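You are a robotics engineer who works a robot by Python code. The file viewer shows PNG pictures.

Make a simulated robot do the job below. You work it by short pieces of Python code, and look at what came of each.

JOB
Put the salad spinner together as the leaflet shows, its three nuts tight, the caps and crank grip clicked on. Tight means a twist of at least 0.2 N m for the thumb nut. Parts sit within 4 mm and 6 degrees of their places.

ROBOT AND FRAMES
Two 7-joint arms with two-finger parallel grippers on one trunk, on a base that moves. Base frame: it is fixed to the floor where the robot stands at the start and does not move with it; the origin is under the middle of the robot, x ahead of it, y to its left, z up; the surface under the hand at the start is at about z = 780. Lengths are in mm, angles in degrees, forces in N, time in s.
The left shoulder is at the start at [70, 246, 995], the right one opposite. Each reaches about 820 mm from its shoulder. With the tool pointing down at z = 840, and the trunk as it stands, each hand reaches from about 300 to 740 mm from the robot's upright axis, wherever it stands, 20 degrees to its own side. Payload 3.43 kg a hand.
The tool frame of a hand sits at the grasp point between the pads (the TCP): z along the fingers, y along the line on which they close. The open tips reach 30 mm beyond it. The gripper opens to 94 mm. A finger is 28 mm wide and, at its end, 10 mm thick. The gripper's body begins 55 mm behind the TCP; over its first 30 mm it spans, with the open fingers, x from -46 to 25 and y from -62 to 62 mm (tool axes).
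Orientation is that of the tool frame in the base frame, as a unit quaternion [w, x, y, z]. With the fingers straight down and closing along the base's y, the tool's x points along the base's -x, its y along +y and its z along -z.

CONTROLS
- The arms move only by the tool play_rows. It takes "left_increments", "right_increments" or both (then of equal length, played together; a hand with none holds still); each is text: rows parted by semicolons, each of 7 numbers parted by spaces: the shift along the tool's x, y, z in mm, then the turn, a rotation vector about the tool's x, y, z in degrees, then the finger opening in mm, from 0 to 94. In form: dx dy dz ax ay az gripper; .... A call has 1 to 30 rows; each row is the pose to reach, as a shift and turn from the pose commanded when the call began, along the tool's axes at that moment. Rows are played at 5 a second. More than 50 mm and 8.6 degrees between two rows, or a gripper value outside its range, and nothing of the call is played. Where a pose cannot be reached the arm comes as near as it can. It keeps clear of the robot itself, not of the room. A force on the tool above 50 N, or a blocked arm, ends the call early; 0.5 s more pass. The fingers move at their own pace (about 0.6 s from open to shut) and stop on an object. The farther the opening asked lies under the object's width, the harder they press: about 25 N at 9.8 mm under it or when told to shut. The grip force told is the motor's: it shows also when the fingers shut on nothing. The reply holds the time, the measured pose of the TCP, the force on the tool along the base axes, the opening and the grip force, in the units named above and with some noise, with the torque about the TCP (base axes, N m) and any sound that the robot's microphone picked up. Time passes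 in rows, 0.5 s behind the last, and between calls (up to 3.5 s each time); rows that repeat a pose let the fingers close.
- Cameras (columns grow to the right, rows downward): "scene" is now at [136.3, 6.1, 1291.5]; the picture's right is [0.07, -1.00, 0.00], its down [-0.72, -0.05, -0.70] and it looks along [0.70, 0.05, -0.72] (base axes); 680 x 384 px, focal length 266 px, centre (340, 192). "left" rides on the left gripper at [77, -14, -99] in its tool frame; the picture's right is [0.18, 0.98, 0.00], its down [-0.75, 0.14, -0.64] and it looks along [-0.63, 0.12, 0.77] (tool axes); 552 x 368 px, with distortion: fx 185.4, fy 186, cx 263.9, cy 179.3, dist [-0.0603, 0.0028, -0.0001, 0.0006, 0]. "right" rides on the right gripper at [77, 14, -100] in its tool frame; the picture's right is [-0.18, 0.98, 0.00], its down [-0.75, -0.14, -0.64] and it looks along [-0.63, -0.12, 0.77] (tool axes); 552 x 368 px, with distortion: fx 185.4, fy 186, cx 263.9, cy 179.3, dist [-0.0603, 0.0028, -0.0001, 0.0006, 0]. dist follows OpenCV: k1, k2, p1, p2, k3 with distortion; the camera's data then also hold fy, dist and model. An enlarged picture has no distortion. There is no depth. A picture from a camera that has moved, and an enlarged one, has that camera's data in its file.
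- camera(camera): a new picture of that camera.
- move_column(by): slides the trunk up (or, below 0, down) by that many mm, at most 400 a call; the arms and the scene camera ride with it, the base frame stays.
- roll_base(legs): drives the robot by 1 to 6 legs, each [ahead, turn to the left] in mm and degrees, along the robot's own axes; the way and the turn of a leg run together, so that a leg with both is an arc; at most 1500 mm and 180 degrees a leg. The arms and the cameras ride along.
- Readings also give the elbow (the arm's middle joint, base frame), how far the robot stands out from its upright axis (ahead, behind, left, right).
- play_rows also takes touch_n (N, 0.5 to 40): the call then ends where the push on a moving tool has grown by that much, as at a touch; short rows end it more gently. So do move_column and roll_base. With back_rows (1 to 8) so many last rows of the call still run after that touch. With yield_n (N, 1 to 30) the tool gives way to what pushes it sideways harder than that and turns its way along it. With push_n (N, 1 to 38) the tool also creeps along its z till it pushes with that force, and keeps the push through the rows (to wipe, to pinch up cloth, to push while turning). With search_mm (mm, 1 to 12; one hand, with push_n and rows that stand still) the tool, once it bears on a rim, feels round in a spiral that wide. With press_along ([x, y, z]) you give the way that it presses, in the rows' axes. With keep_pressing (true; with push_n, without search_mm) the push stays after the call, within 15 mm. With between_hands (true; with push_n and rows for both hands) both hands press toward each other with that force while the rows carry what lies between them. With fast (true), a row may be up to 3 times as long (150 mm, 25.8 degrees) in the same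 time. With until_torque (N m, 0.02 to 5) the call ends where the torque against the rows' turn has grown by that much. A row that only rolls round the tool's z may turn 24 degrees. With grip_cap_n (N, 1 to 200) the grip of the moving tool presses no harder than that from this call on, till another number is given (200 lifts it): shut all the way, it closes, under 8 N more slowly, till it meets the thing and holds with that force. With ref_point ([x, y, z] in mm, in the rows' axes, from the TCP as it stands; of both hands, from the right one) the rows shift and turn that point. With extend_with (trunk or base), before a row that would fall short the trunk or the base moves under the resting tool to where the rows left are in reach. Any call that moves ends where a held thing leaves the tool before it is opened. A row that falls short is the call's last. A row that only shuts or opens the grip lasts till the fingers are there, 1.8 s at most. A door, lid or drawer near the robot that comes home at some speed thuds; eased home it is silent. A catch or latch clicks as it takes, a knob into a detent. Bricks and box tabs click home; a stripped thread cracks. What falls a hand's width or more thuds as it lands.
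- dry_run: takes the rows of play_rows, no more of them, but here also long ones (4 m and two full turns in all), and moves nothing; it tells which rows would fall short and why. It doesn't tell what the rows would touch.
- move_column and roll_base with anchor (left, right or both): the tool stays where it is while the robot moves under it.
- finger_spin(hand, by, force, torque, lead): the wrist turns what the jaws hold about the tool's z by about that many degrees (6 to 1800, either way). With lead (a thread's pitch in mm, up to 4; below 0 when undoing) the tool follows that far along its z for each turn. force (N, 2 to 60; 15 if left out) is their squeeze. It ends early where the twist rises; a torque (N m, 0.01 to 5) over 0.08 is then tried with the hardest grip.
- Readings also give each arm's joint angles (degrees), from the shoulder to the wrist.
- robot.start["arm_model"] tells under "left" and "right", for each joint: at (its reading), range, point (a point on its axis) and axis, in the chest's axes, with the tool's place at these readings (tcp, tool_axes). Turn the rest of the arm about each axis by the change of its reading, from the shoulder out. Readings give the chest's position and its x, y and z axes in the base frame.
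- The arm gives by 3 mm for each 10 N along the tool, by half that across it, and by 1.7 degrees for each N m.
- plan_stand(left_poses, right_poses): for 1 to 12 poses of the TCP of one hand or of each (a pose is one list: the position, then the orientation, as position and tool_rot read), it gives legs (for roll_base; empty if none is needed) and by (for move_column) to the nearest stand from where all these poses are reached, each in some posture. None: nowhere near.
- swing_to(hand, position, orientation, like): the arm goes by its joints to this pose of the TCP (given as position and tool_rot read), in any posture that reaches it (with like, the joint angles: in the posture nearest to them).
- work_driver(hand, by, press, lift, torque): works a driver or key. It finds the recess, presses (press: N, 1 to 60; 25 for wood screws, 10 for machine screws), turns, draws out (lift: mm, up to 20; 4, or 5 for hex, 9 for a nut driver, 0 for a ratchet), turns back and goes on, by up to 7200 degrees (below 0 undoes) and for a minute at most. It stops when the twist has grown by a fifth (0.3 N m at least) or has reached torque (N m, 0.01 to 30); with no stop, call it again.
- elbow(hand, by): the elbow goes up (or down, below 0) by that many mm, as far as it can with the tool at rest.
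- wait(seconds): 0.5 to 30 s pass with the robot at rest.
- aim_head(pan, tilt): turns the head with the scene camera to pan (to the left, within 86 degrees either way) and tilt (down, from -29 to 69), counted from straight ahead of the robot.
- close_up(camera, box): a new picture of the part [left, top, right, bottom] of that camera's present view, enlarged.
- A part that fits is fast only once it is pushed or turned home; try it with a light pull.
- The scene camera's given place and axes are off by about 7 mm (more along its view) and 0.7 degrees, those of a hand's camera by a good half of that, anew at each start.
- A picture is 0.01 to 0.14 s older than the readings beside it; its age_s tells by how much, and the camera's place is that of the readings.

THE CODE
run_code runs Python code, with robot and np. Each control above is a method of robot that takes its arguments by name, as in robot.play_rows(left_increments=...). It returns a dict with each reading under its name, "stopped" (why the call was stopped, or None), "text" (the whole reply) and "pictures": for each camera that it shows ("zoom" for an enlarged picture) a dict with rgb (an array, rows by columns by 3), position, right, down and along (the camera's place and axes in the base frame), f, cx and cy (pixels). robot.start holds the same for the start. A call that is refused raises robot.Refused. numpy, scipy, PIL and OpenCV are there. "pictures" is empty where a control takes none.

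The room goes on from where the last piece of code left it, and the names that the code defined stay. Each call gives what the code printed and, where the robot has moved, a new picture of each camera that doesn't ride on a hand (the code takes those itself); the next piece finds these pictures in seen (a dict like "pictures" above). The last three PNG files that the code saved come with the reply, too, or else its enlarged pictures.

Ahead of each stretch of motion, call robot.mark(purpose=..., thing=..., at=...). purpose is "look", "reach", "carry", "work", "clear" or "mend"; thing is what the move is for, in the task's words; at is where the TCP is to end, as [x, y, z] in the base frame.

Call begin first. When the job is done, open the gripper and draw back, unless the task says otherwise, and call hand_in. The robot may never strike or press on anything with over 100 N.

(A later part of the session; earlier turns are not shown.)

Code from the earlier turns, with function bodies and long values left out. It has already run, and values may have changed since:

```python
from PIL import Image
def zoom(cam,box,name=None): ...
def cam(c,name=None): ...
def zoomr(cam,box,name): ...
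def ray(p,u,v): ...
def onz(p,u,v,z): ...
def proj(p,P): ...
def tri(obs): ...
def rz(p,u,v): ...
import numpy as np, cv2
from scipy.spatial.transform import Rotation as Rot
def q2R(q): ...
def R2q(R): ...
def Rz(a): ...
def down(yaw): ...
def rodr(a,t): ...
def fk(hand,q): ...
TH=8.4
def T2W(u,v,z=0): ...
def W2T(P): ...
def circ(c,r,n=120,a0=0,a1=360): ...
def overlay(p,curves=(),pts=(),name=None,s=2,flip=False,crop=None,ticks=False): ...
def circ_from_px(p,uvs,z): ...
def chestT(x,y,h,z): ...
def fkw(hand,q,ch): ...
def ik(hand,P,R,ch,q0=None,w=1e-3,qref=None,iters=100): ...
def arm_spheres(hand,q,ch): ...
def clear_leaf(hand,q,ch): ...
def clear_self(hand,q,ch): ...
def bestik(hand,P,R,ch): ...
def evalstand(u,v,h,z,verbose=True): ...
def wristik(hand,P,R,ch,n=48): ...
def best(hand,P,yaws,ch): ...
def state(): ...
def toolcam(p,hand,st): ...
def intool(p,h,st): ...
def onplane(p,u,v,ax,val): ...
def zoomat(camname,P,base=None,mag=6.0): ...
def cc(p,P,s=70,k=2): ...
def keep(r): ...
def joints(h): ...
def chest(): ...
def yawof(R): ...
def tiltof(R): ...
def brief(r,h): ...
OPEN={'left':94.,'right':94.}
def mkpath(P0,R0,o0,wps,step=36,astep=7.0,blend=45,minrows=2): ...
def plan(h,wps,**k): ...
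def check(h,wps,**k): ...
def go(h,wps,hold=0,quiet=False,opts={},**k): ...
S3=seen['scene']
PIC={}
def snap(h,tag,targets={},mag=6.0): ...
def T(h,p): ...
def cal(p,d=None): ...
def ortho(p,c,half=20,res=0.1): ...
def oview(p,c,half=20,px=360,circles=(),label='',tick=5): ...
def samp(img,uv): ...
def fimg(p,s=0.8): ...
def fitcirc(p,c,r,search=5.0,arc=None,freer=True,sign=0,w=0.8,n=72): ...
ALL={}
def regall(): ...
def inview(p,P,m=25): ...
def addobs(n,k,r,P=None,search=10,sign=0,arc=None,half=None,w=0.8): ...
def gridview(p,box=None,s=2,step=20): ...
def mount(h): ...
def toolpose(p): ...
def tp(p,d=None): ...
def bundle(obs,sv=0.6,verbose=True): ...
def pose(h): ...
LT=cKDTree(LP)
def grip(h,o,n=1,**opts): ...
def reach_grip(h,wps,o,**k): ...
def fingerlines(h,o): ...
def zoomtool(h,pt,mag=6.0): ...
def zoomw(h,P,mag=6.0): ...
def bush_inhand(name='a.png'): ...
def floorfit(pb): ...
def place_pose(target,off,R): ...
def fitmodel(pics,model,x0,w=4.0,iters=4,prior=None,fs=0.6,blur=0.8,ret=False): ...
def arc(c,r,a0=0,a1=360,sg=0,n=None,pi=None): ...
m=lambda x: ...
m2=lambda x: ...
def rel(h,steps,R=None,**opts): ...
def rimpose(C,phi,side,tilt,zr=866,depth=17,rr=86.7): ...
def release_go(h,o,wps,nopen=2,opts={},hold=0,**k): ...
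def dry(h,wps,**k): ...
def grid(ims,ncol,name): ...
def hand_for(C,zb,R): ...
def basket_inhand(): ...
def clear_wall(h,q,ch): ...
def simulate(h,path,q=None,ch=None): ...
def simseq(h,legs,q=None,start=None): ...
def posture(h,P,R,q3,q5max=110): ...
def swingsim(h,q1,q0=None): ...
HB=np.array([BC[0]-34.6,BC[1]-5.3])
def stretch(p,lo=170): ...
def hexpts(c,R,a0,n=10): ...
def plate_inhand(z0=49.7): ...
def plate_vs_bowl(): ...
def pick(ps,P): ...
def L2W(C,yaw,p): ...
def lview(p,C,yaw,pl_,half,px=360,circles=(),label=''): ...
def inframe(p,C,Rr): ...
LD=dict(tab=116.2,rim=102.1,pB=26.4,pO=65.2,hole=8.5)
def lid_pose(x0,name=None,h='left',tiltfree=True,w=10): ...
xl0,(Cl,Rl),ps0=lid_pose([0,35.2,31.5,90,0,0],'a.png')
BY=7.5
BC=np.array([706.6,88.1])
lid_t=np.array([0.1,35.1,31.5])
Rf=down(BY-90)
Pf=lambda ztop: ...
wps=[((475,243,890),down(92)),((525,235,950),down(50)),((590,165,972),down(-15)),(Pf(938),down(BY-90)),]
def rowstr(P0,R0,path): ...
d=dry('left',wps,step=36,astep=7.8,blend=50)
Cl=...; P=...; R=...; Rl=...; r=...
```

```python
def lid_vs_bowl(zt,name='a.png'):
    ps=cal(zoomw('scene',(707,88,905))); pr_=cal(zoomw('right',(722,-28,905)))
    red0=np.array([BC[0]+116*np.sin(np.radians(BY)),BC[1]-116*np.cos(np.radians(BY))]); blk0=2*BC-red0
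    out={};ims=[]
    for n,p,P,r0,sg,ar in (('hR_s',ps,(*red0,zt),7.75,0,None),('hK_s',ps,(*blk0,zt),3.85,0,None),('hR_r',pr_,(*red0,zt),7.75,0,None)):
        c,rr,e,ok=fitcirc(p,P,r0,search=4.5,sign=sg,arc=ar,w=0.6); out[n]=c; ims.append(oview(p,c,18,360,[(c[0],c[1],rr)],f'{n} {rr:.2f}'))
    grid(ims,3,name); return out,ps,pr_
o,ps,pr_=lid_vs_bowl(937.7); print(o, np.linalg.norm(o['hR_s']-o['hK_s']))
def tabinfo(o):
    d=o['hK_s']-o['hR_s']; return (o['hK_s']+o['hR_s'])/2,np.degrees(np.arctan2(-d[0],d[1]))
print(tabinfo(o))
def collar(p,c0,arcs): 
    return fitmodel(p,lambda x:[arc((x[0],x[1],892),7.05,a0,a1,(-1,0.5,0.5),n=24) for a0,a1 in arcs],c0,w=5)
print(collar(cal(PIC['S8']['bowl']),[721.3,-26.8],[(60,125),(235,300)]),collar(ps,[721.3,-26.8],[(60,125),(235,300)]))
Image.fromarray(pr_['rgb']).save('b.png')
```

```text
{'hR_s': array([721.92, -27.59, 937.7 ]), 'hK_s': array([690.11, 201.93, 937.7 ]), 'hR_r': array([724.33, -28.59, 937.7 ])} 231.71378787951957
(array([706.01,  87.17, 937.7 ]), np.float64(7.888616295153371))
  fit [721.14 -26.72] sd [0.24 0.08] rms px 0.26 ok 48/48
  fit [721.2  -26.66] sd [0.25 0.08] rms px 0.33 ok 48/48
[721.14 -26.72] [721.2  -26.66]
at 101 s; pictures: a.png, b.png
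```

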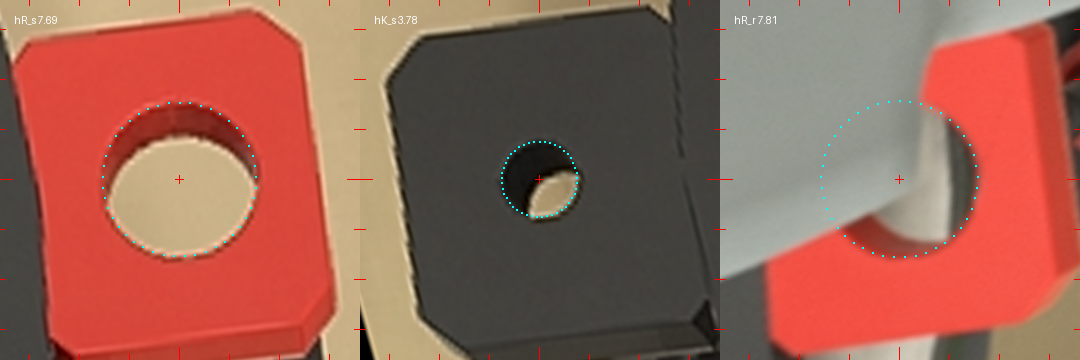

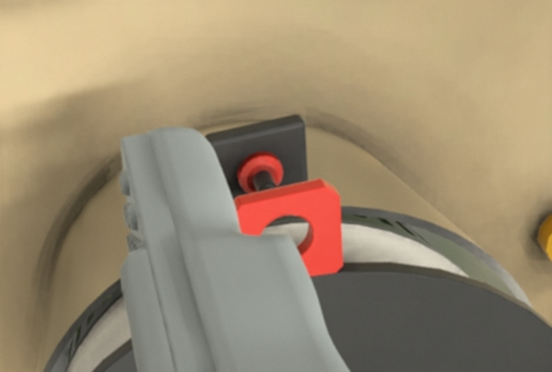

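```python
r=rel('left',[(0.2,1.25,-z,-0.43) for z in (3,9,16,21,23,23)])
P,R=pose('left'); zt=(P+R@np.array([0.1,35.1,31.0]))[2]; print(zt)
o,ps,pr_=lid_vs_bowl(914.7); print(o, np.linalg.norm(o['hR_s']-o['hK_s']),tabinfo(o))
xl,(Cl,Rl),ps1=lid_pose(xl0,'b.png'); Image.fromarray(ps['rgb']).save('c.png')
```

```text
t=102.5 left P=[672.   81.9 945.1] yaw=-82.5 tilt=[-0.25  0.06] open=13.5 grip=25.3 F=[-0.8, 0.3, -3.3] T=[-0.02, 0.1, 0.02] q=[127.3, 8.8, 31.1, 110.6, -44.3, -42.8, -19.8] chestz=1240.0 stopped=None
   >> left joints allow a turn about the tool's z of: [180.0, -140.0]
914.3981487197274
{'hR_s': array([720.59, -26.94, 914.7 ]), 'hK_s': array([690.76, 202.93, 914.7 ]), 'hR_r': array([722.73, -27.86, 914.7 ])} 231.79368175384153 (array([705.67,  87.99, 914.7 ]), np.float64(7.392926940495229))
  fit [ 0.19 35.02 30.97 90.02  0.3  -0.15] sd [0.05 0.05 0.08 0.07 0.08 0.18] rms px 0.47 ok 220/232
at 102 s; pictures: scene, a.png, b.png, c.png
```

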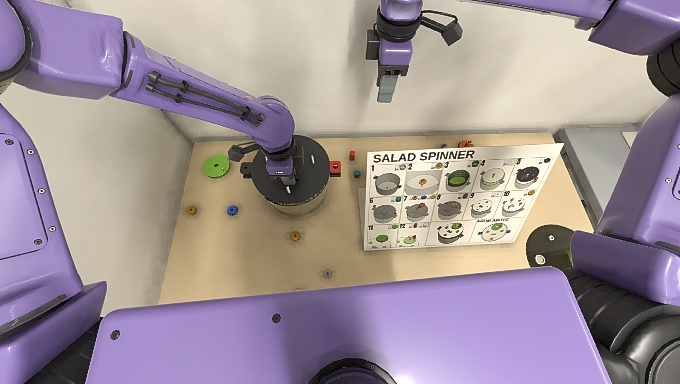

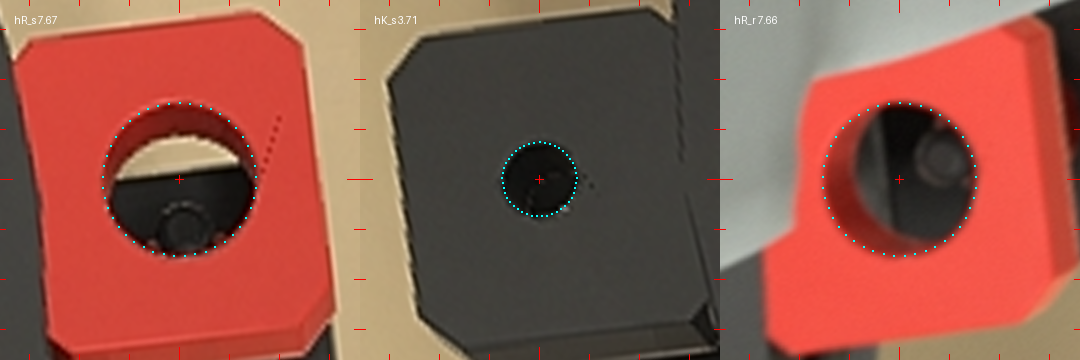

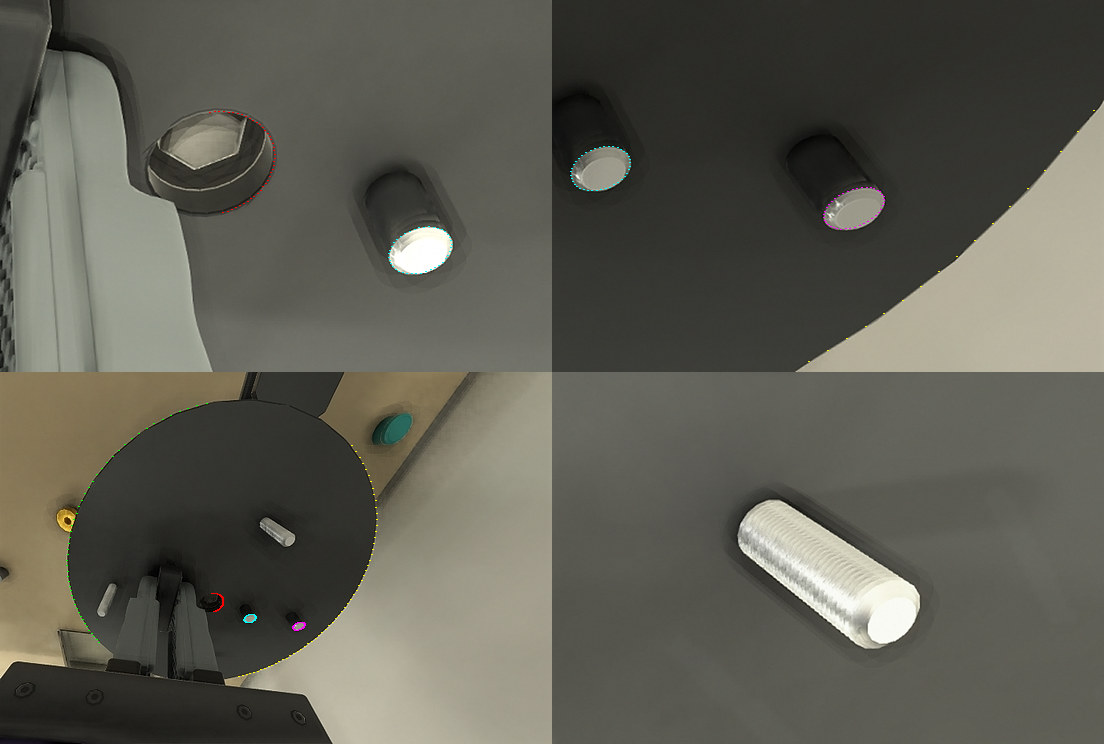

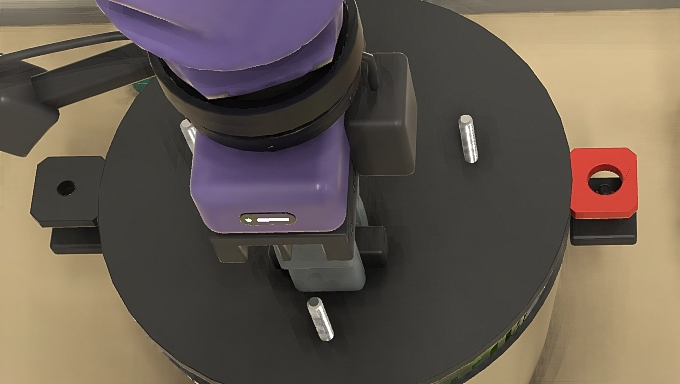

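```python
r=rel('left',[(0.3,0.4,-z) for z in (1,3,5,7,9,11,13,15,17,18.5,20,21.5,23)],touch_n=5)
P,R=pose('left'); zt=(P+R@np.array([0.1,35.1,31.0]))[2]; print(zt)
o,ps,pr_=lid_vs_bowl(895.5); print(o, np.linalg.norm(o['hR_s']-o['hK_s']),tabinfo(o))
xl,(Cl,Rl),ps1=lid_pose(xl0,'b.png'); Image.fromarray(ps['rgb']).save('c.png')
```

```text
t=105.7 left P=[671.6  83.  926.9] yaw=-82.5 tilt=[-0.09  0.08] open=13.5 grip=25.0 F=[0.5, -0.6, -1.7] T=[0.01, 0.03, 0.0] q=[124.9, 7.3, 29.7, 109.5, -46.5, -39.7, -19.6] chestz=1239.9 stopped=stopped in row 13 (left hand): the force on the tool changed by as much as was asked; the commanded pose now lies on the row's line, as far along as the tool got
   >> left joints allow a turn about the tool's z of: [170.0, -140.0]
   >> stopped in row 13 (left hand): the force on the tool changed by as much as was asked; the commanded pose now lies on the row's line, as far along as the tool got
895.0424702477786
{'hR_s': array([721.22, -26.46, 895.5 ]), 'hK_s': array([691.2 , 203.44, 895.5 ]), 'hR_r': array([722.96, -26.99, 895.5 ])} 231.85896509579288 (array([706.21,  88.49, 895.5 ]), np.float64(7.4386680252833015))
  fit [ 0.18 35.07 30.92 90.06  0.26 -0.27] sd [0.05 0.06 0.08 0.07 0.08 0.18] rms px 0.46 ok 213/232
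at 106 s; pictures: scene, a.png, b.png, c.png
```

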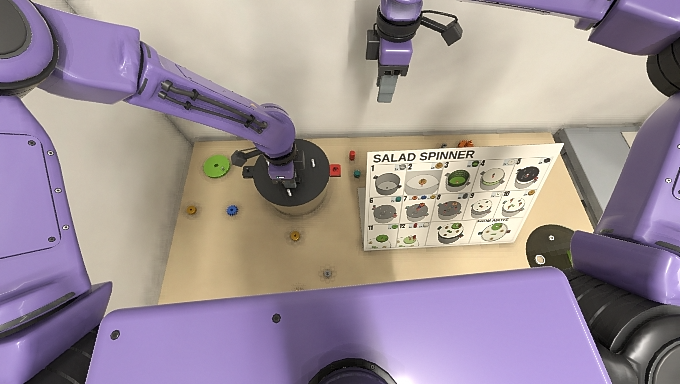

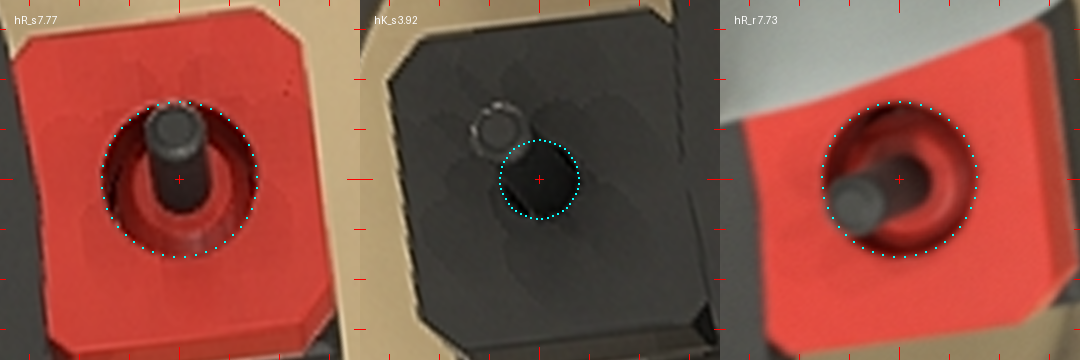

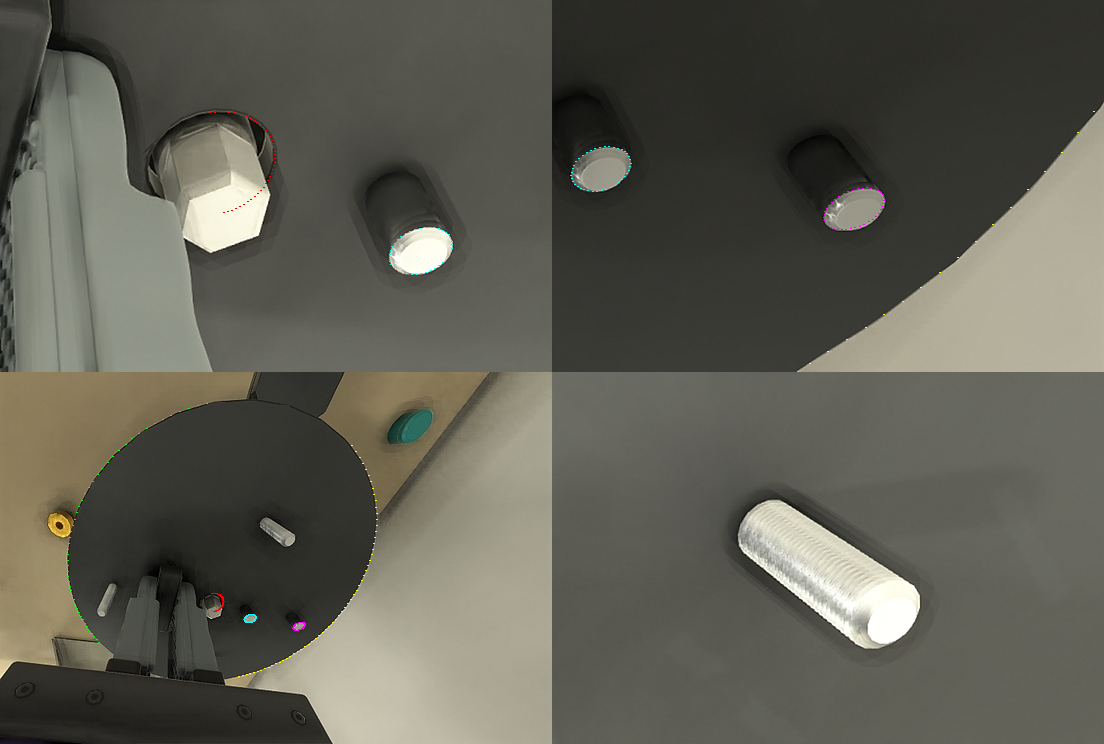

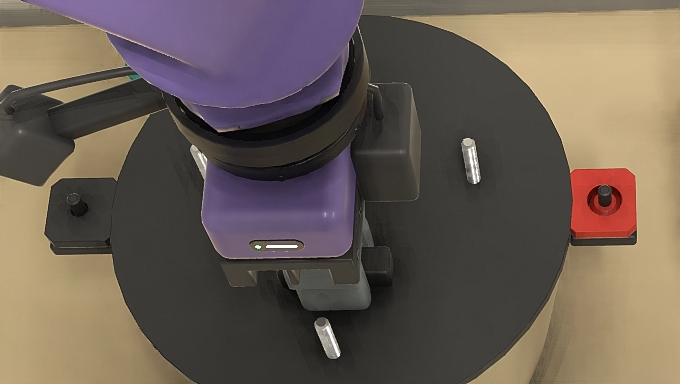

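```python
LIDC=np.array([706.4,88.3,895.2]); BY=7.45
p=cal(PIC['R11']['plate']); Image.fromarray(gridview(p,(60,150,300,372),4)).save('a.png')
z=zoom('scene',[120,60,260,170]); z['cam']='scene'; Image.fromarray(gridview(z,None,2,40)).save('b.png')
Image.fromarray(gridview(S3,(110,0,260,130),6)).save('c.png')
```

```text
at 106 s; pictures: a.png, b.png, c.png
```

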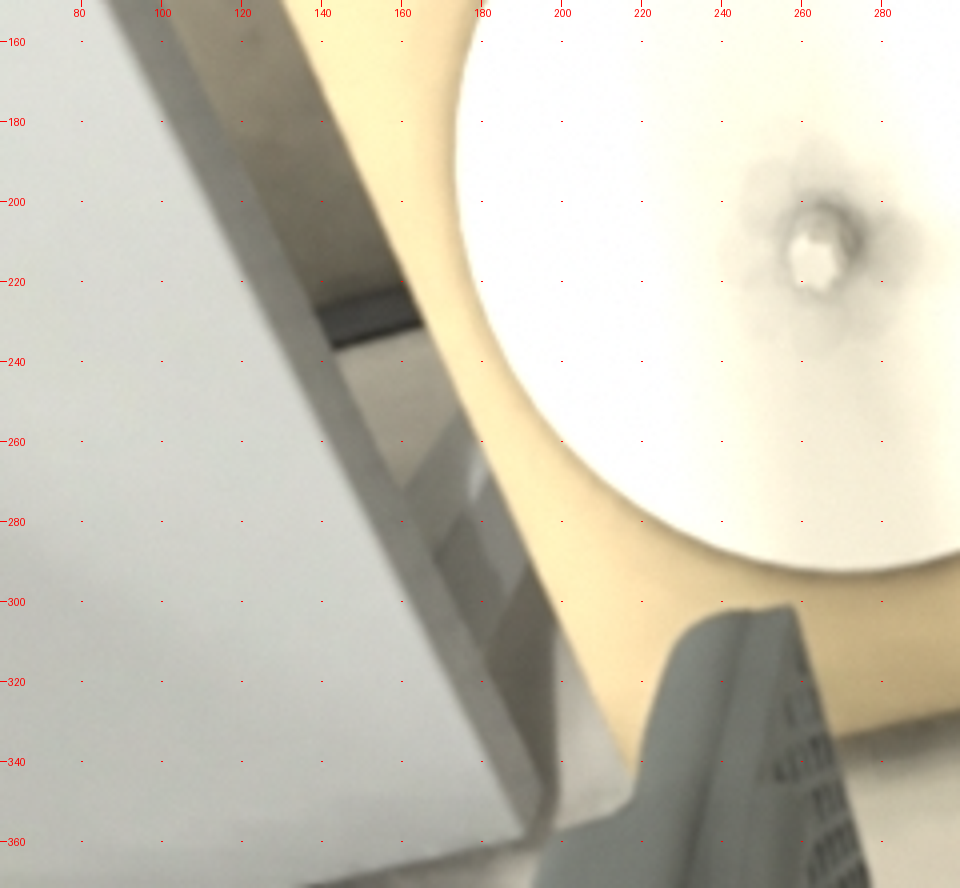

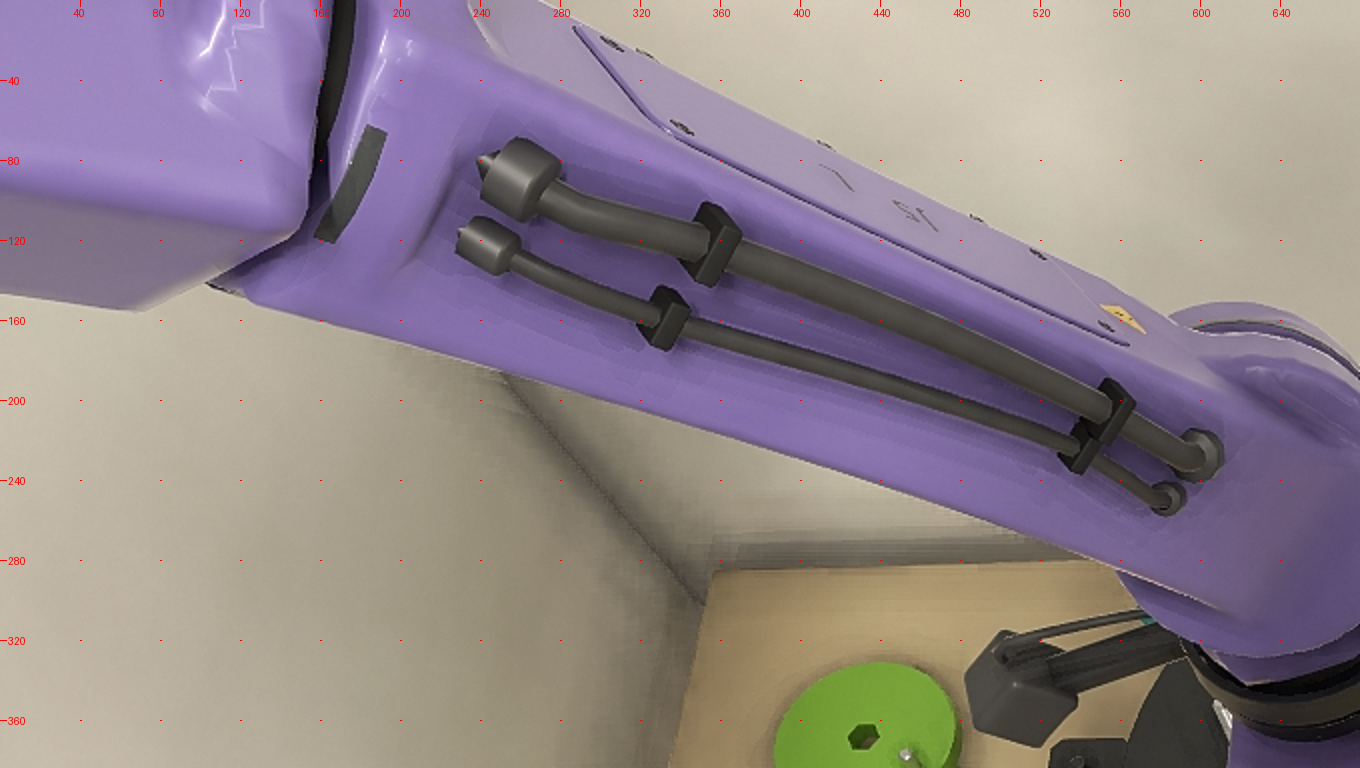

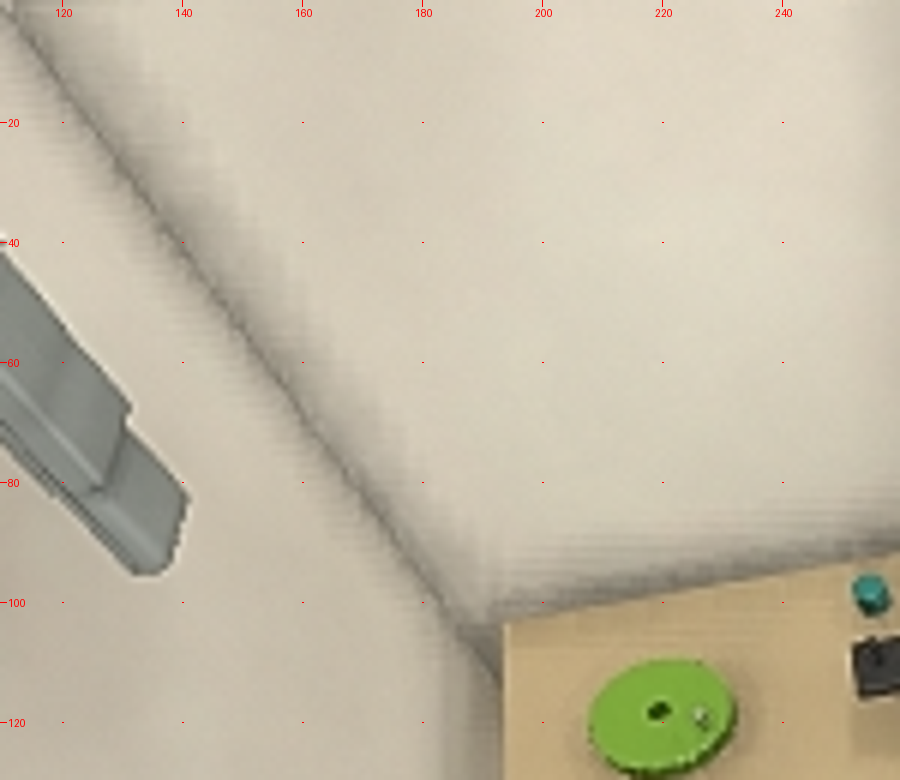

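```python
print('skirting',W2T(onz(p,150,224.5,0)))
def hline(p,uv): 
    o,d=ray(cal(p),*uv); return o[:2],d[:2]/np.linalg.norm(d[:2])
for a1,a2_ in (((130,27.5),(254,190)),((170,82),(350,301))):
    o1,d1=hline(S3,a1); o2,d2=hline(z,a2_); t=np.linalg.solve(np.c_[d1,-d2],o2-o1); C=o1+t[0]*d1; print('corner',C,W2T([*C,0]))
print('table corner',W2T(onz(cal(z),357,285.5,780)),W2T(onz(cal(S3),193.5,103.5,780)))
# hand outline from the scene view of the right hand
prh=cal(PIC['S8']['rh']); pp_=cam('right'); pp_['cam']='right'; Ph,Rh=toolpose(pp_); q=inframe(prh,Ph,Rh)
for n,uv,y in (('rail corner',(1073-680,226),50),('rail corner',(982-680,226),50),('body',(1084-680,150),52),('body',(987-680,150),52),('box',(945-680,177),20),('box',(948-680,90),20),('flange',(977-680,45),0),('flange',(1113-680,50),0),('cam low',(1192-680,136),22),('cam out',(1235-680,100),22),('cam top',(1217-680,60),10),('finger',(1022-680,305),28),('finger',(980-680,305),28)):
    print(n,onplane(q,*uv,1,y))
q=tp(PIC['R4']['base']); print('rail from own camera',[onplane(q,u,v,0,x) for (u,v,x) in ((137,227,22),(410,195,22),(107,279,22),(449,249,22))])
for n,k,P,r0 in (('teal','R14.teal',(770,-82,795),10),('red','R14.teal',(826,-63,820),9)):
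    regall(); c,rr,e,ok=fitcirc(cal(ALL[k]),P,r0,search=10); print(n,c,rr,W2T(c))
c,rr,e,ok=fitcirc(cal(PIC['S8']['bowl']),(846,238,795),8,search=10); print('teal2',c,rr,W2T(c))
grid([oview(cal(PIC['S8']['bowl']),(846,238,795),25),oview(cal(ALL['R14.teal']),(770,-82,795),25),oview(cal(ALL['R14.teal']),(826,-63,820),25),oview(cal(PIC['S4']['tabR']),(770,-82,795),25),oview(cal(PIC['S4']['tabR']),(826,-63,820),25),oview(cal(PIC['L3']['teal2']),(846,238,795),25)],3,'a.png')
```

```text
skirting [  905.55 -1208.18     0.  ]
corner [850.01 491.6 ] [912.7  362.15   0.  ]
corner [847.22 489.33] [909.61 360.32   0.  ]
table corner [895.69 329.09 780.  ] [896.77 330.39 780.  ]
rail corner [ 26.76  50.   -57.23]
rail corner [-24.47  50.   -55.97]
body [  20.58   52.   -106.32]
body [ -28.55   52.   -105.29]
box [-45.67  20.   -63.27]
box [ -48.8    20.   -114.83]
flange [ -34.56    0.   -125.44]
flange [  35.59    0.   -124.14]
cam low [ 84.48  22.   -93.14]
cam out [  98.93   22.   -113.66]
cam top [  86.53   10.   -126.3 ]
finger [14.4  28.   28.13]
finger [-13.78  28.    28.94]
rail from own camera [array([ 22.  , -48.67, -53.68]), array([ 22.  ,  48.82, -54.24]), array([ 22.  , -48.55, -73.46]), array([ 22.  ,  48.  , -73.15])]
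teal [774.62 -87.61 795.  ] 9.90844427238156 [ 753.51 -199.82  795.  ]
red [833.21 -69.09 820.  ] 8.727765168160687 [ 814.18 -190.07  820.  ]
teal2 [833.74 236.89 795.  ] 8.45881136891825 [859.4  112.55 795.  ]
at 106 s; pictures: a.png
```

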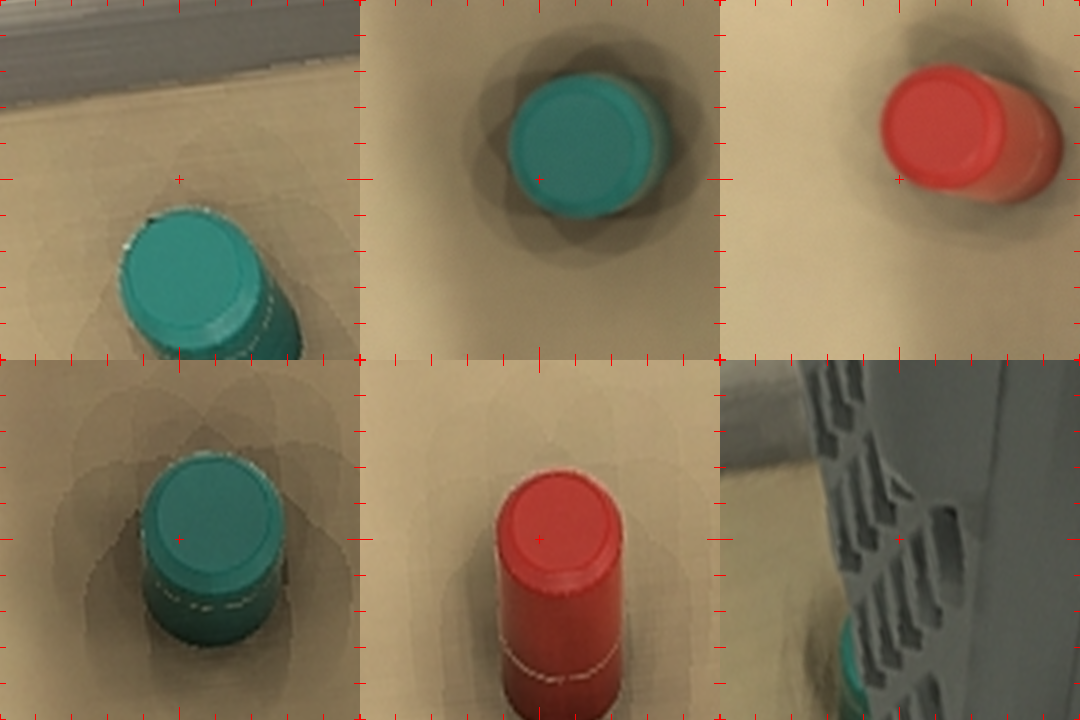

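```python
def boxpts(lo,hi,s=7):
    g=[np.linspace(lo[k],hi[k],max(2,int(np.ceil((hi[k]-lo[k])/s))+1)) for k in range(3)]
    X=np.array(np.meshgrid(*g,indexing='ij')).reshape(3,-1).T
    m=np.zeros(len(X),bool)
    for k in range(3): m|=(X[:,k]==g[k][0])|(X[:,k]==g[k][-1])
    return X[m]
def sph(c,r,n=120):
    i=np.arange(n)+.5; ph=np.arccos(1-2*i/n); th=np.pi*(1+5**.5)*i
    return np.array(c)+r*np.c_[np.cos(th)*np.sin(ph),np.sin(th)*np.sin(ph),np.cos(ph)]
def handpts(h,o):
    s=1 if h=='right' else -1
    body=np.r_[boxpts((-25,-50,-75),(26,50,-54)),boxpts((-28,-53,-110),(22,53,-75)),boxpts((-49,-23,-116),(-25,23,-62)),np.concatenate([circ((0,0,z),38,24) for z in (-112,-125,-140)]),
        sph((86,16*s,-110),21),np.linspace((36,7*s,-122),(80,15*s,-108),8),sph((0,0,-190),53,200)]
    fing=np.r_[boxpts((-14,o/2,4),(14,o/2+11.6,30.5),3),boxpts((-14,-o/2-11.6,4),(14,-o/2,30.5),3),boxpts((-14,o/2,-54),(14,o/2+15,4),5),boxpts((-14,-o/2-15,-54),(14,-o/2,4),5)]
    return body,fing
CYL={}   # name: (x,y,r,z0,z1)
def setenv():
    Lw=lambda p:L2W(LIDC,BY,p)
    for n,(X,Y) in dict(studL=(12.5,58),studR=(12.5,-58),studN=(-72,0)).items(): CYL[n]=(*Lw((X,Y,0))[:2],3,895,925)
    CYL['postB']=(*Lw((26.4,0,0))[:2],4,895,908.5); CYL['postO']=(*Lw((65.2,0,0))[:2],4,895,908.5); CYL['hex']=(*LIDC[:2],7,895,907)
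    CYL['pinL']=(*Lw((0,116,0))[:2],3,895,905.5); CYL['pinR']=(*Lw((0,-116,0))[:2],3,895,905.5)
setenv()
CYL.update(teal=(773.5,-87.5,10,780,796),teal2=(833.5,237,10,780,796),red=(829,-68,9,780,818),nutB=(818.3,-188.5,12.5,780,793),crank=(752,353,38,780,803),blue=(614.8,265.3,16,780,790),nutC=(558.6,68.2,12.5,780,793),nutL=(601,380.6,12.5,780,793),
 sp1=(904.9,-359,7,780,795),sp2=(827.6,-344.7,7,780,795),spacer=(467,-34,7,780,795),yellow=(408.3,31.8,14,780,789),orange=(906,-427,27,780,830))
def sd_box(X,lo,hi):
    q=np.maximum(np.array(lo)-X,X-np.array(hi)); return np.linalg.norm(np.maximum(q,0),axis=1)+np.minimum(q.max(1),0)
def envdist(X,skip=(),floor=True):
    d={}; Tt=X@Rz(TH); L=(X-LIDC)@Rz(BY); rr=np.hypot(L[:,0],L[:,1])
    d['backwall']=(911-Tt[:,0]).min(); d['leftwall']=(358-Tt[:,1]).min(); d['leaflet']=LT.query(X)[0].min()-2
    if floor: d['table']=(X[:,2]-780).min()
    q=np.c_[rr-np.interp(X[:,2],[780,889],[87,103]),X[:,2]-LIDC[2]]; d['bowl']=(np.linalg.norm(np.maximum(q,0),axis=1)+np.minimum(q.max(1),0)).min()
    d['tab']=sd_box(np.c_[L[:,0],np.abs(L[:,1]),L[:,2]],(-17,98,-13),(17,131,0)).min(); d['handle']=sd_box(L,(-42.3,-24,0),(-28.3,24,14)).min()
    for n,(x,y,r,z0,z1) in CYL.items():
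        q=np.c_[np.hypot(X[:,0]-x,X[:,1]-y)-r,np.maximum(z0-X[:,2],X[:,2]-z1)]; d[n]=(np.linalg.norm(np.maximum(q,0),axis=1)+np.minimum(q.max(1),0)).min()
    return sorted((round(float(v),1),k) for k,v in d.items() if k not in skip)
def handclear(h,P,R,o,skip=(),n=2):
    b,f=handpts(h,o); return envdist(b@R.T+P,skip)[:n],envdist(f@R.T+P,tuple(skip)+('table',))[:n]
def tilted(yaw,tilt):
    """tilt>0: the hand leans toward its camera's side"""
    return down(yaw)@Rot.from_euler('y',-tilt,degrees=True).as_matrix()
def clear_wall(h,q,ch):
    best=1e9
    for n,c,r in arm_spheres(h,q,ch):
        t=W2T(c); best=min(best,358-t[1]-r,911-t[0]-r)
    return round(best)
print(tilted(0,10)@[0,0,-1])
def tcp_for(xy,ztip,R): return np.array([xy[0],xy[1],ztip])-R[:,2]*30
ch=chest()
for name,hands in (('teal2',('left',)),('teal',('left','right'))):
  for h in hands:
    res=[]
    for yaw in range(-180,180,15):
        for tilt in (-12,-6,0,6,12):
            R=tilted(yaw,tilt); P=tcp_for(CYL[name][:2],782.5+14*np.sin(np.radians(abs(tilt))),R); b_,f_=handclear(h,P,R,32,skip=(name,),n=1)
            c=min(b_[0][0],f_[0][0])
            if c>8:
                o=[q for q in wristik(h,P,R,ch,n=16) if abs(q[2])<80 and q[5]<0]
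                if o: res.append((c,yaw,tilt,b_[0],f_[0],[(int(q[2]),int(q[6]),clear_leaf(h,q,ch)[0]) for q in o[::2]]))
    print(name,h)
    for x in sorted(res,key=lambda a:-a[0]+0.5*abs(a[2]))[:10]: print('  ',x)
```

```text
[-0.17  0.    0.98]
teal2 left
   (14.5, -30, 12, (14.5, 'backwall'), (23.9, 'backwall'), [(-30, -64, 247), (0, -46, 297), (30, -15, 311), (60, 0, 311)])
   (14.1, -15, 12, (14.1, 'tab'), (28.2, 'backwall'), [(-30, -50, 238), (0, -28, 288), (30, 7, 299), (60, 21, 299)])
   (9.8, 0, 6, (9.8, 'backwall'), (34.0, 'backwall'), [(-30, -19, 234), (0, 0, 278), (30, 24, 294), (60, 36, 294)])
teal left
   (22.0, -15, -6, (28.7, 'tab'), (22.0, 'red'), [(45, 45, 18), (75, 52, 22)])
   (18.6, -15, 0, (18.6, 'tab'), (25.6, 'red'), [(45, 50, 15), (75, 58, 20)])
   (18.5, -105, -6, (18.5, 'tab'), (19.1, 'red'), [(45, -33, -4), (75, -26, 3)])
   (17.8, 120, 6, (19.3, 'tab'), (17.8, 'red'), [(60, -170, 7)])
   (17.7, 0, -6, (17.7, 'tab'), (28.8, 'red'), [(45, 59, 23), (75, 66, 27)])
   (14.2, -30, 0, (14.2, 'tab'), (18.9, 'red'), [(45, 35, 15), (75, 43, 20)])
   (16.9, -90, -6, (19.0, 'bowl'), (16.9, 'red'), [(45, -20, -2), (75, -13, 4)])
   (16.5, -180, 6, (16.5, 'tab'), (28.8, 'red'), [(45, -120, 23), (75, -113, 27)])
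   (16.2, 75, 6, (16.2, 'tab'), (19.1, 'red'), [(45, 146, -4), (75, 153, 3)])
   (15.9, 165, 6, (15.9, 'tab'), (22.0, 'red'), [(45, -134, 18), (75, -127, 22)])
teal right
   (24.8, -180, 12, (25.5, 'tab'), (24.8, 'red'), [(0, -147, 31), (30, -119, 35), (60, -101, 14)])
   (24.8, 0, -12, (26.9, 'tab'), (24.8, 'red'), [(0, 32, 31), (30, 60, 35), (60, 78, 14)])
   (18.7, -75, -6, (20.5, 'bowl'), (18.7, 'red'), [(0, 87, 5), (30, 144, 10), (60, 161, -6)])
   (18.5, -105, -6, (18.5, 'tab'), (19.1, 'red'), [(15, 154, 2), (60, -163, -12)])
   (17.8, -60, -6, (18.2, 'bowl'), (17.8, 'red'), [(0, 75, 9), (30, 127, 14), (60, 145, -3)])
   (17.8, 120, 6, (19.3, 'tab'), (17.8, 'red'), [(0, -104, 9), (30, -52, 14), (60, -34, -3)])
   (17.7, 0, -6, (17.7, 'tab'), (28.8, 'red'), [(0, 29, 19), (30, 67, 23), (60, 85, 6)])
   (17.0, -15, -6, (17.0, 'pinR'), (22.0, 'red'), [(0, 41, 18), (30, 81, 22), (60, 99, 5)])
   (16.9, -90, -6, (27.4, 'bowl'), (16.9, 'red'), [(0, 99, 1), (30, 163, 5)])
   (16.5, -180, 6, (16.5, 'tab'), (28.8, 'red'), [(0, -150, 19), (30, -112, 23), (60, -94, 6)])
at 106 s; pictures: none, as the robot has not moved
```

```python
for yaw in (-20,-27,-35):
    for tilt in (12,15,18):
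        R=tilted(yaw,tilt); P=tcp_for(CYL['teal2'][:2],782.5+14*np.sin(np.radians(abs(tilt))),R); print(yaw,tilt,handclear('left',P,R,32,skip=('teal2',)))
def pathclear(h,wps,skip=(),**k):
    P0,R0,path=plan(h,wps,**k); wb=(999,);wf=(999,)
    prev=(P0,R0,OPEN[h])
    for i,(P,R,o) in enumerate(path):
        for PP in ((P+prev[0])/2,P):
            b_,f_=handclear(h,PP,R,max(o,5),skip,n=1); wb=min(wb,(*b_[0],i)); wf=min(wf,(*f_[0],i))
        prev=(P,R,o)
    return 'body',wb,'fingers',wf
def chk(h,wps,skip=(),**k):
    d=dry(h,wps,**k); print(d,pathclear(h,wps,skip,**k)); return d[2]=='every row is in reach'
Rc=tilted(-27,15); Pc=tcp_for(CYL['teal2'][:2],786.2,Rc); P,R=pose('left'); OPEN['left']=22
wps=[((P[0],P[1],978),None,24),((780,200,975),tilted(-45,10),30),(Pc+[0,0,95],Rc,32),(Pc+[0,0,45],Rc,32)]
chk('left',wps+[(Pc,)],skip=('teal2','handle','bowl','hex'),step=34,blend=40)
```

```text
-20 12 ([(15.5, 'backwall'), (23.3, 'tab')], [(26.6, 'backwall'), (57.3, 'bowl')])
-20 15 ([(20.2, 'backwall'), (23.1, 'tab')], [(26.7, 'backwall'), (56.5, 'bowl')])
-20 18 ([(23.6, 'tab'), (24.9, 'backwall')], [(26.8, 'backwall'), (55.9, 'bowl')])
-27 12 ([(15.0, 'backwall'), (34.2, 'bowl')], [(24.6, 'backwall'), (60.4, 'bowl')])
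-27 15 ([(19.3, 'backwall'), (34.2, 'bowl')], [(24.7, 'backwall'), (60.3, 'bowl')])
-27 18 ([(23.7, 'backwall'), (34.2, 'bowl')], [(24.9, 'backwall'), (60.2, 'bowl')])
-35 12 ([(11.4, 'backwall'), (38.7, 'bowl')], [(22.8, 'backwall'), (63.8, 'bowl')])
-35 15 ([(15.5, 'backwall'), (38.7, 'bowl')], [(22.9, 'backwall'), (63.7, 'bowl')])
-35 18 ([(19.1, 'backwall'), (38.7, 'bowl')], [(23.1, 'backwall'), (63.5, 'bowl')])
(15, {'leaf': (133, 'flange'), 'own': 195, 'wall': 14, 'err': 0.0, 'q': array([ 95.,  18.,  27.,  64., -30., -31., -15.])}, 'every row is in reach') ('body', (19.3, 'backwall', 11), 'fingers', (8.9, 'studN', 0))
at 106 s; pictures: scene
```

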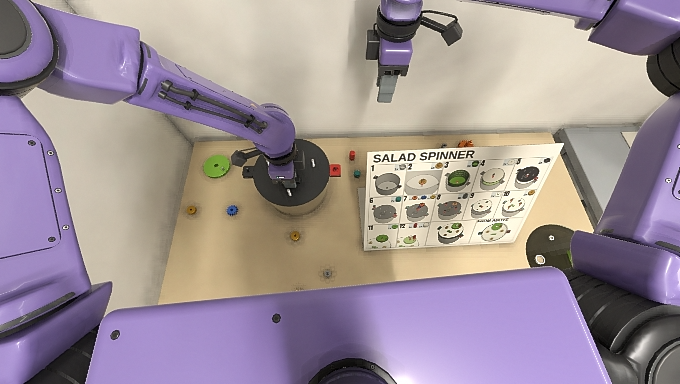

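```python
Rc=tilted(-22,13); Pc=tcp_for(CYL['teal2'][:2],785.6,Rc)
wps=[((P[0],P[1],980),None,22),((780,200,978),tilted(-42,10),30),(Pc+[0,0,95],Rc,31),(Pc+[0,0,42],Rc,31)]
if chk('left',wps,skip=('teal2','handle','bowl'),step=34,blend=40):
    robot.mark(purpose='reach',thing='cap',at=Pc.tolist())
    r=release_go('left',21,wps,step=34,blend=40,hold=1)
    a=snap('left','L12',dict(cap=(833.5,237,790),tab=(691,203.4,900))); s=snap('scene','S10',dict(bowl=(707,88,900)))
    grid([a[k]['rgb'] for k in ('base','cap','tab')]+[oview(cal(a['cap']),(833.5,237,796),18,368)],2,'a.png'); Image.fromarray(s['bowl']['rgb']).save('b.png')
```

```text
(14, {'leaf': (133, 'flange'), 'own': 195, 'wall': 14, 'err': 0.0, 'q': array([103.,  16.,  23.,  69., -28., -34.,  -6.])}, 'every row is in reach') ('body', (16.9, 'backwall', 12), 'fingers', (5.4, 'hex', 0))
t=109.5 left P=[828.6 242.2 855.8] yaw=-22.2 tilt=[11.81 -4.87] open=29.9 grip=0.2 F=[-0.1, -0.5, 0.4] T=[0.0, 0.0, 0.01] q=[102.6, 16.4, 23.1, 68.9, -26.6, -34.6, -7.4] chestz=1240.5 stopped=None
   >> left joints allow a turn about the tool's z of: [190.0, -230.0]
   leaflet clearance (306, 'wrist')
at 110 s; pictures: scene, a.png, b.png
```

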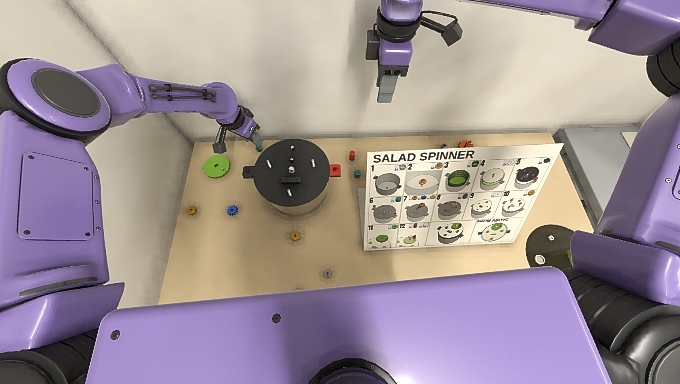

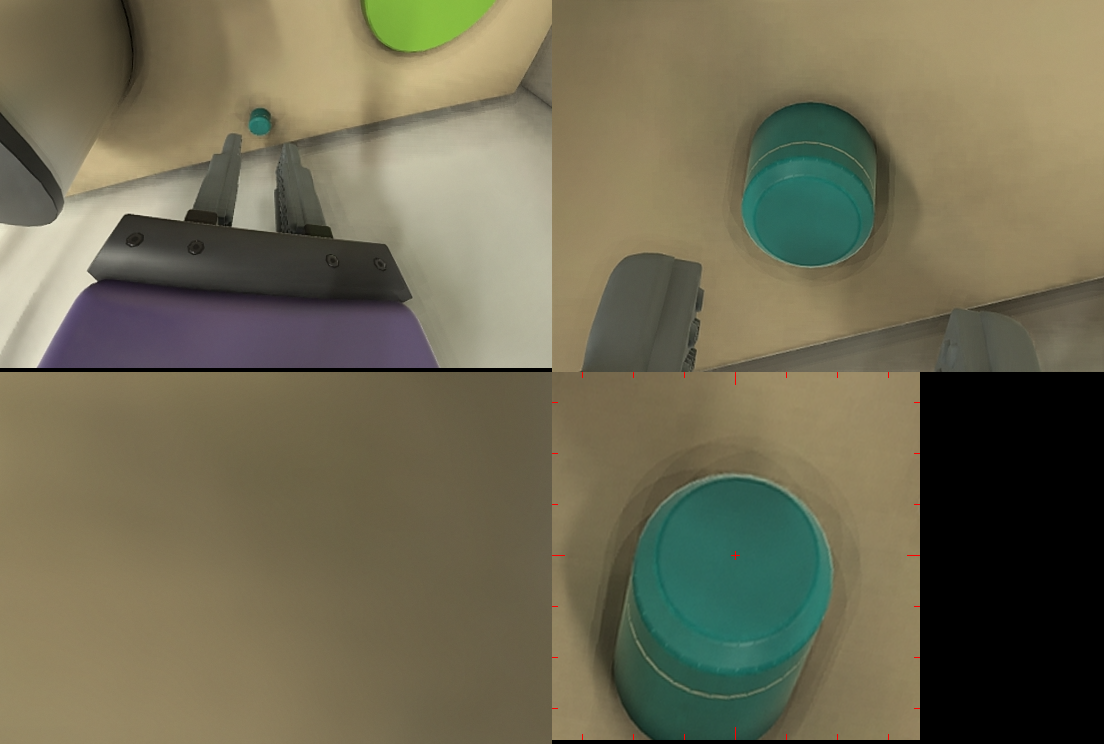

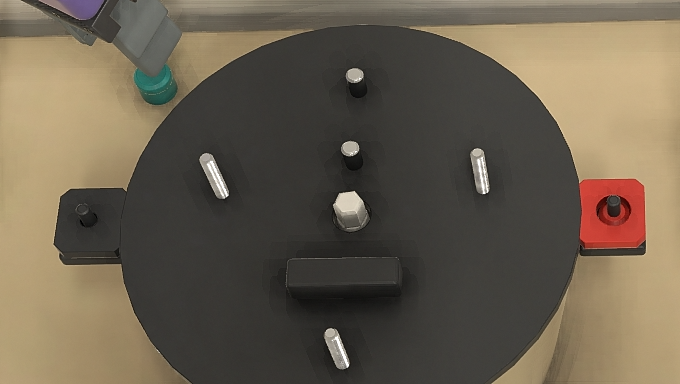

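```python
def cylsil(p,c,r,z0,z1,sg,ch=0,parts='bst',span=75):
    """silhouette pieces of an upright cylinder (top chamfer ch) as seen in p"""
    a=np.degrees(np.arctan2(p['position'][1]-c[1],p['position'][0]-c[0])); D=np.hypot(*(p['position'][:2]-np.array(c[:2]))); out=[]
    t=np.degrees(np.arccos(min(1,r/max(D,r+1e-3))))
    if 'b' in parts: out.append(arc((c[0],c[1],z0),r,a-min(span,t-5),a+min(span,t-5),sg))
    if 's' in parts:
        for s_ in (-1,1):
            e=np.array([np.cos(np.radians(a+s_*t)),np.sin(np.radians(a+s_*t)),0]); zz=np.linspace(z0+1,z1-ch-1,14)
            out.append((np.c_[np.full(14,c[0]),np.full(14,c[1]),zz]+r*e,np.tile(e,(14,1)),sg,None))
    if 't' in parts:
        el=np.degrees(np.arctan2(D,abs(p['position'][2]-z1)))
        out.append(arc((c[0],c[1],z1-ch),r,a+180-span,a+180+span,sg) if (ch==0 or el<42) else arc((c[0],c[1],z1),r-ch,a+180-25,a+180+25,sg))
    return out
p=cal(a['cap']); red_out=(1,0,0)
m=lambda x:cylsil(p,x[:2],10,x[2],x[2]+x[3],red_out,2)
x=fitmodel(p,m,[833.5,237,780,16],w=10,iters=6,prior=[9,9,3,3])
overlay(p,[c[0] for c in m(x)]+[circ((x[0],x[1],x[2]+x[3]),8)],name='a.png',s=3); print(pose('left')[0])
m2=lambda x:cylsil(p,x[:2],x[2],780,780+x[3],red_out,2); x2=fitmodel(p,m2,[833.5,237,10,16],w=10,iters=6)
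```

```text
fit [836.17 235.92 775.13  16.59] sd [0.55 0.17 0.94 0.27] rms px 0.43 ok 88/102
[827.87 241.57 856.95]
  fit [832.96 236.91   9.67  16.16] sd [0.08 0.05 0.06 0.19] rms px 0.43 ok 88/102
at 110 s; pictures: a.png
```

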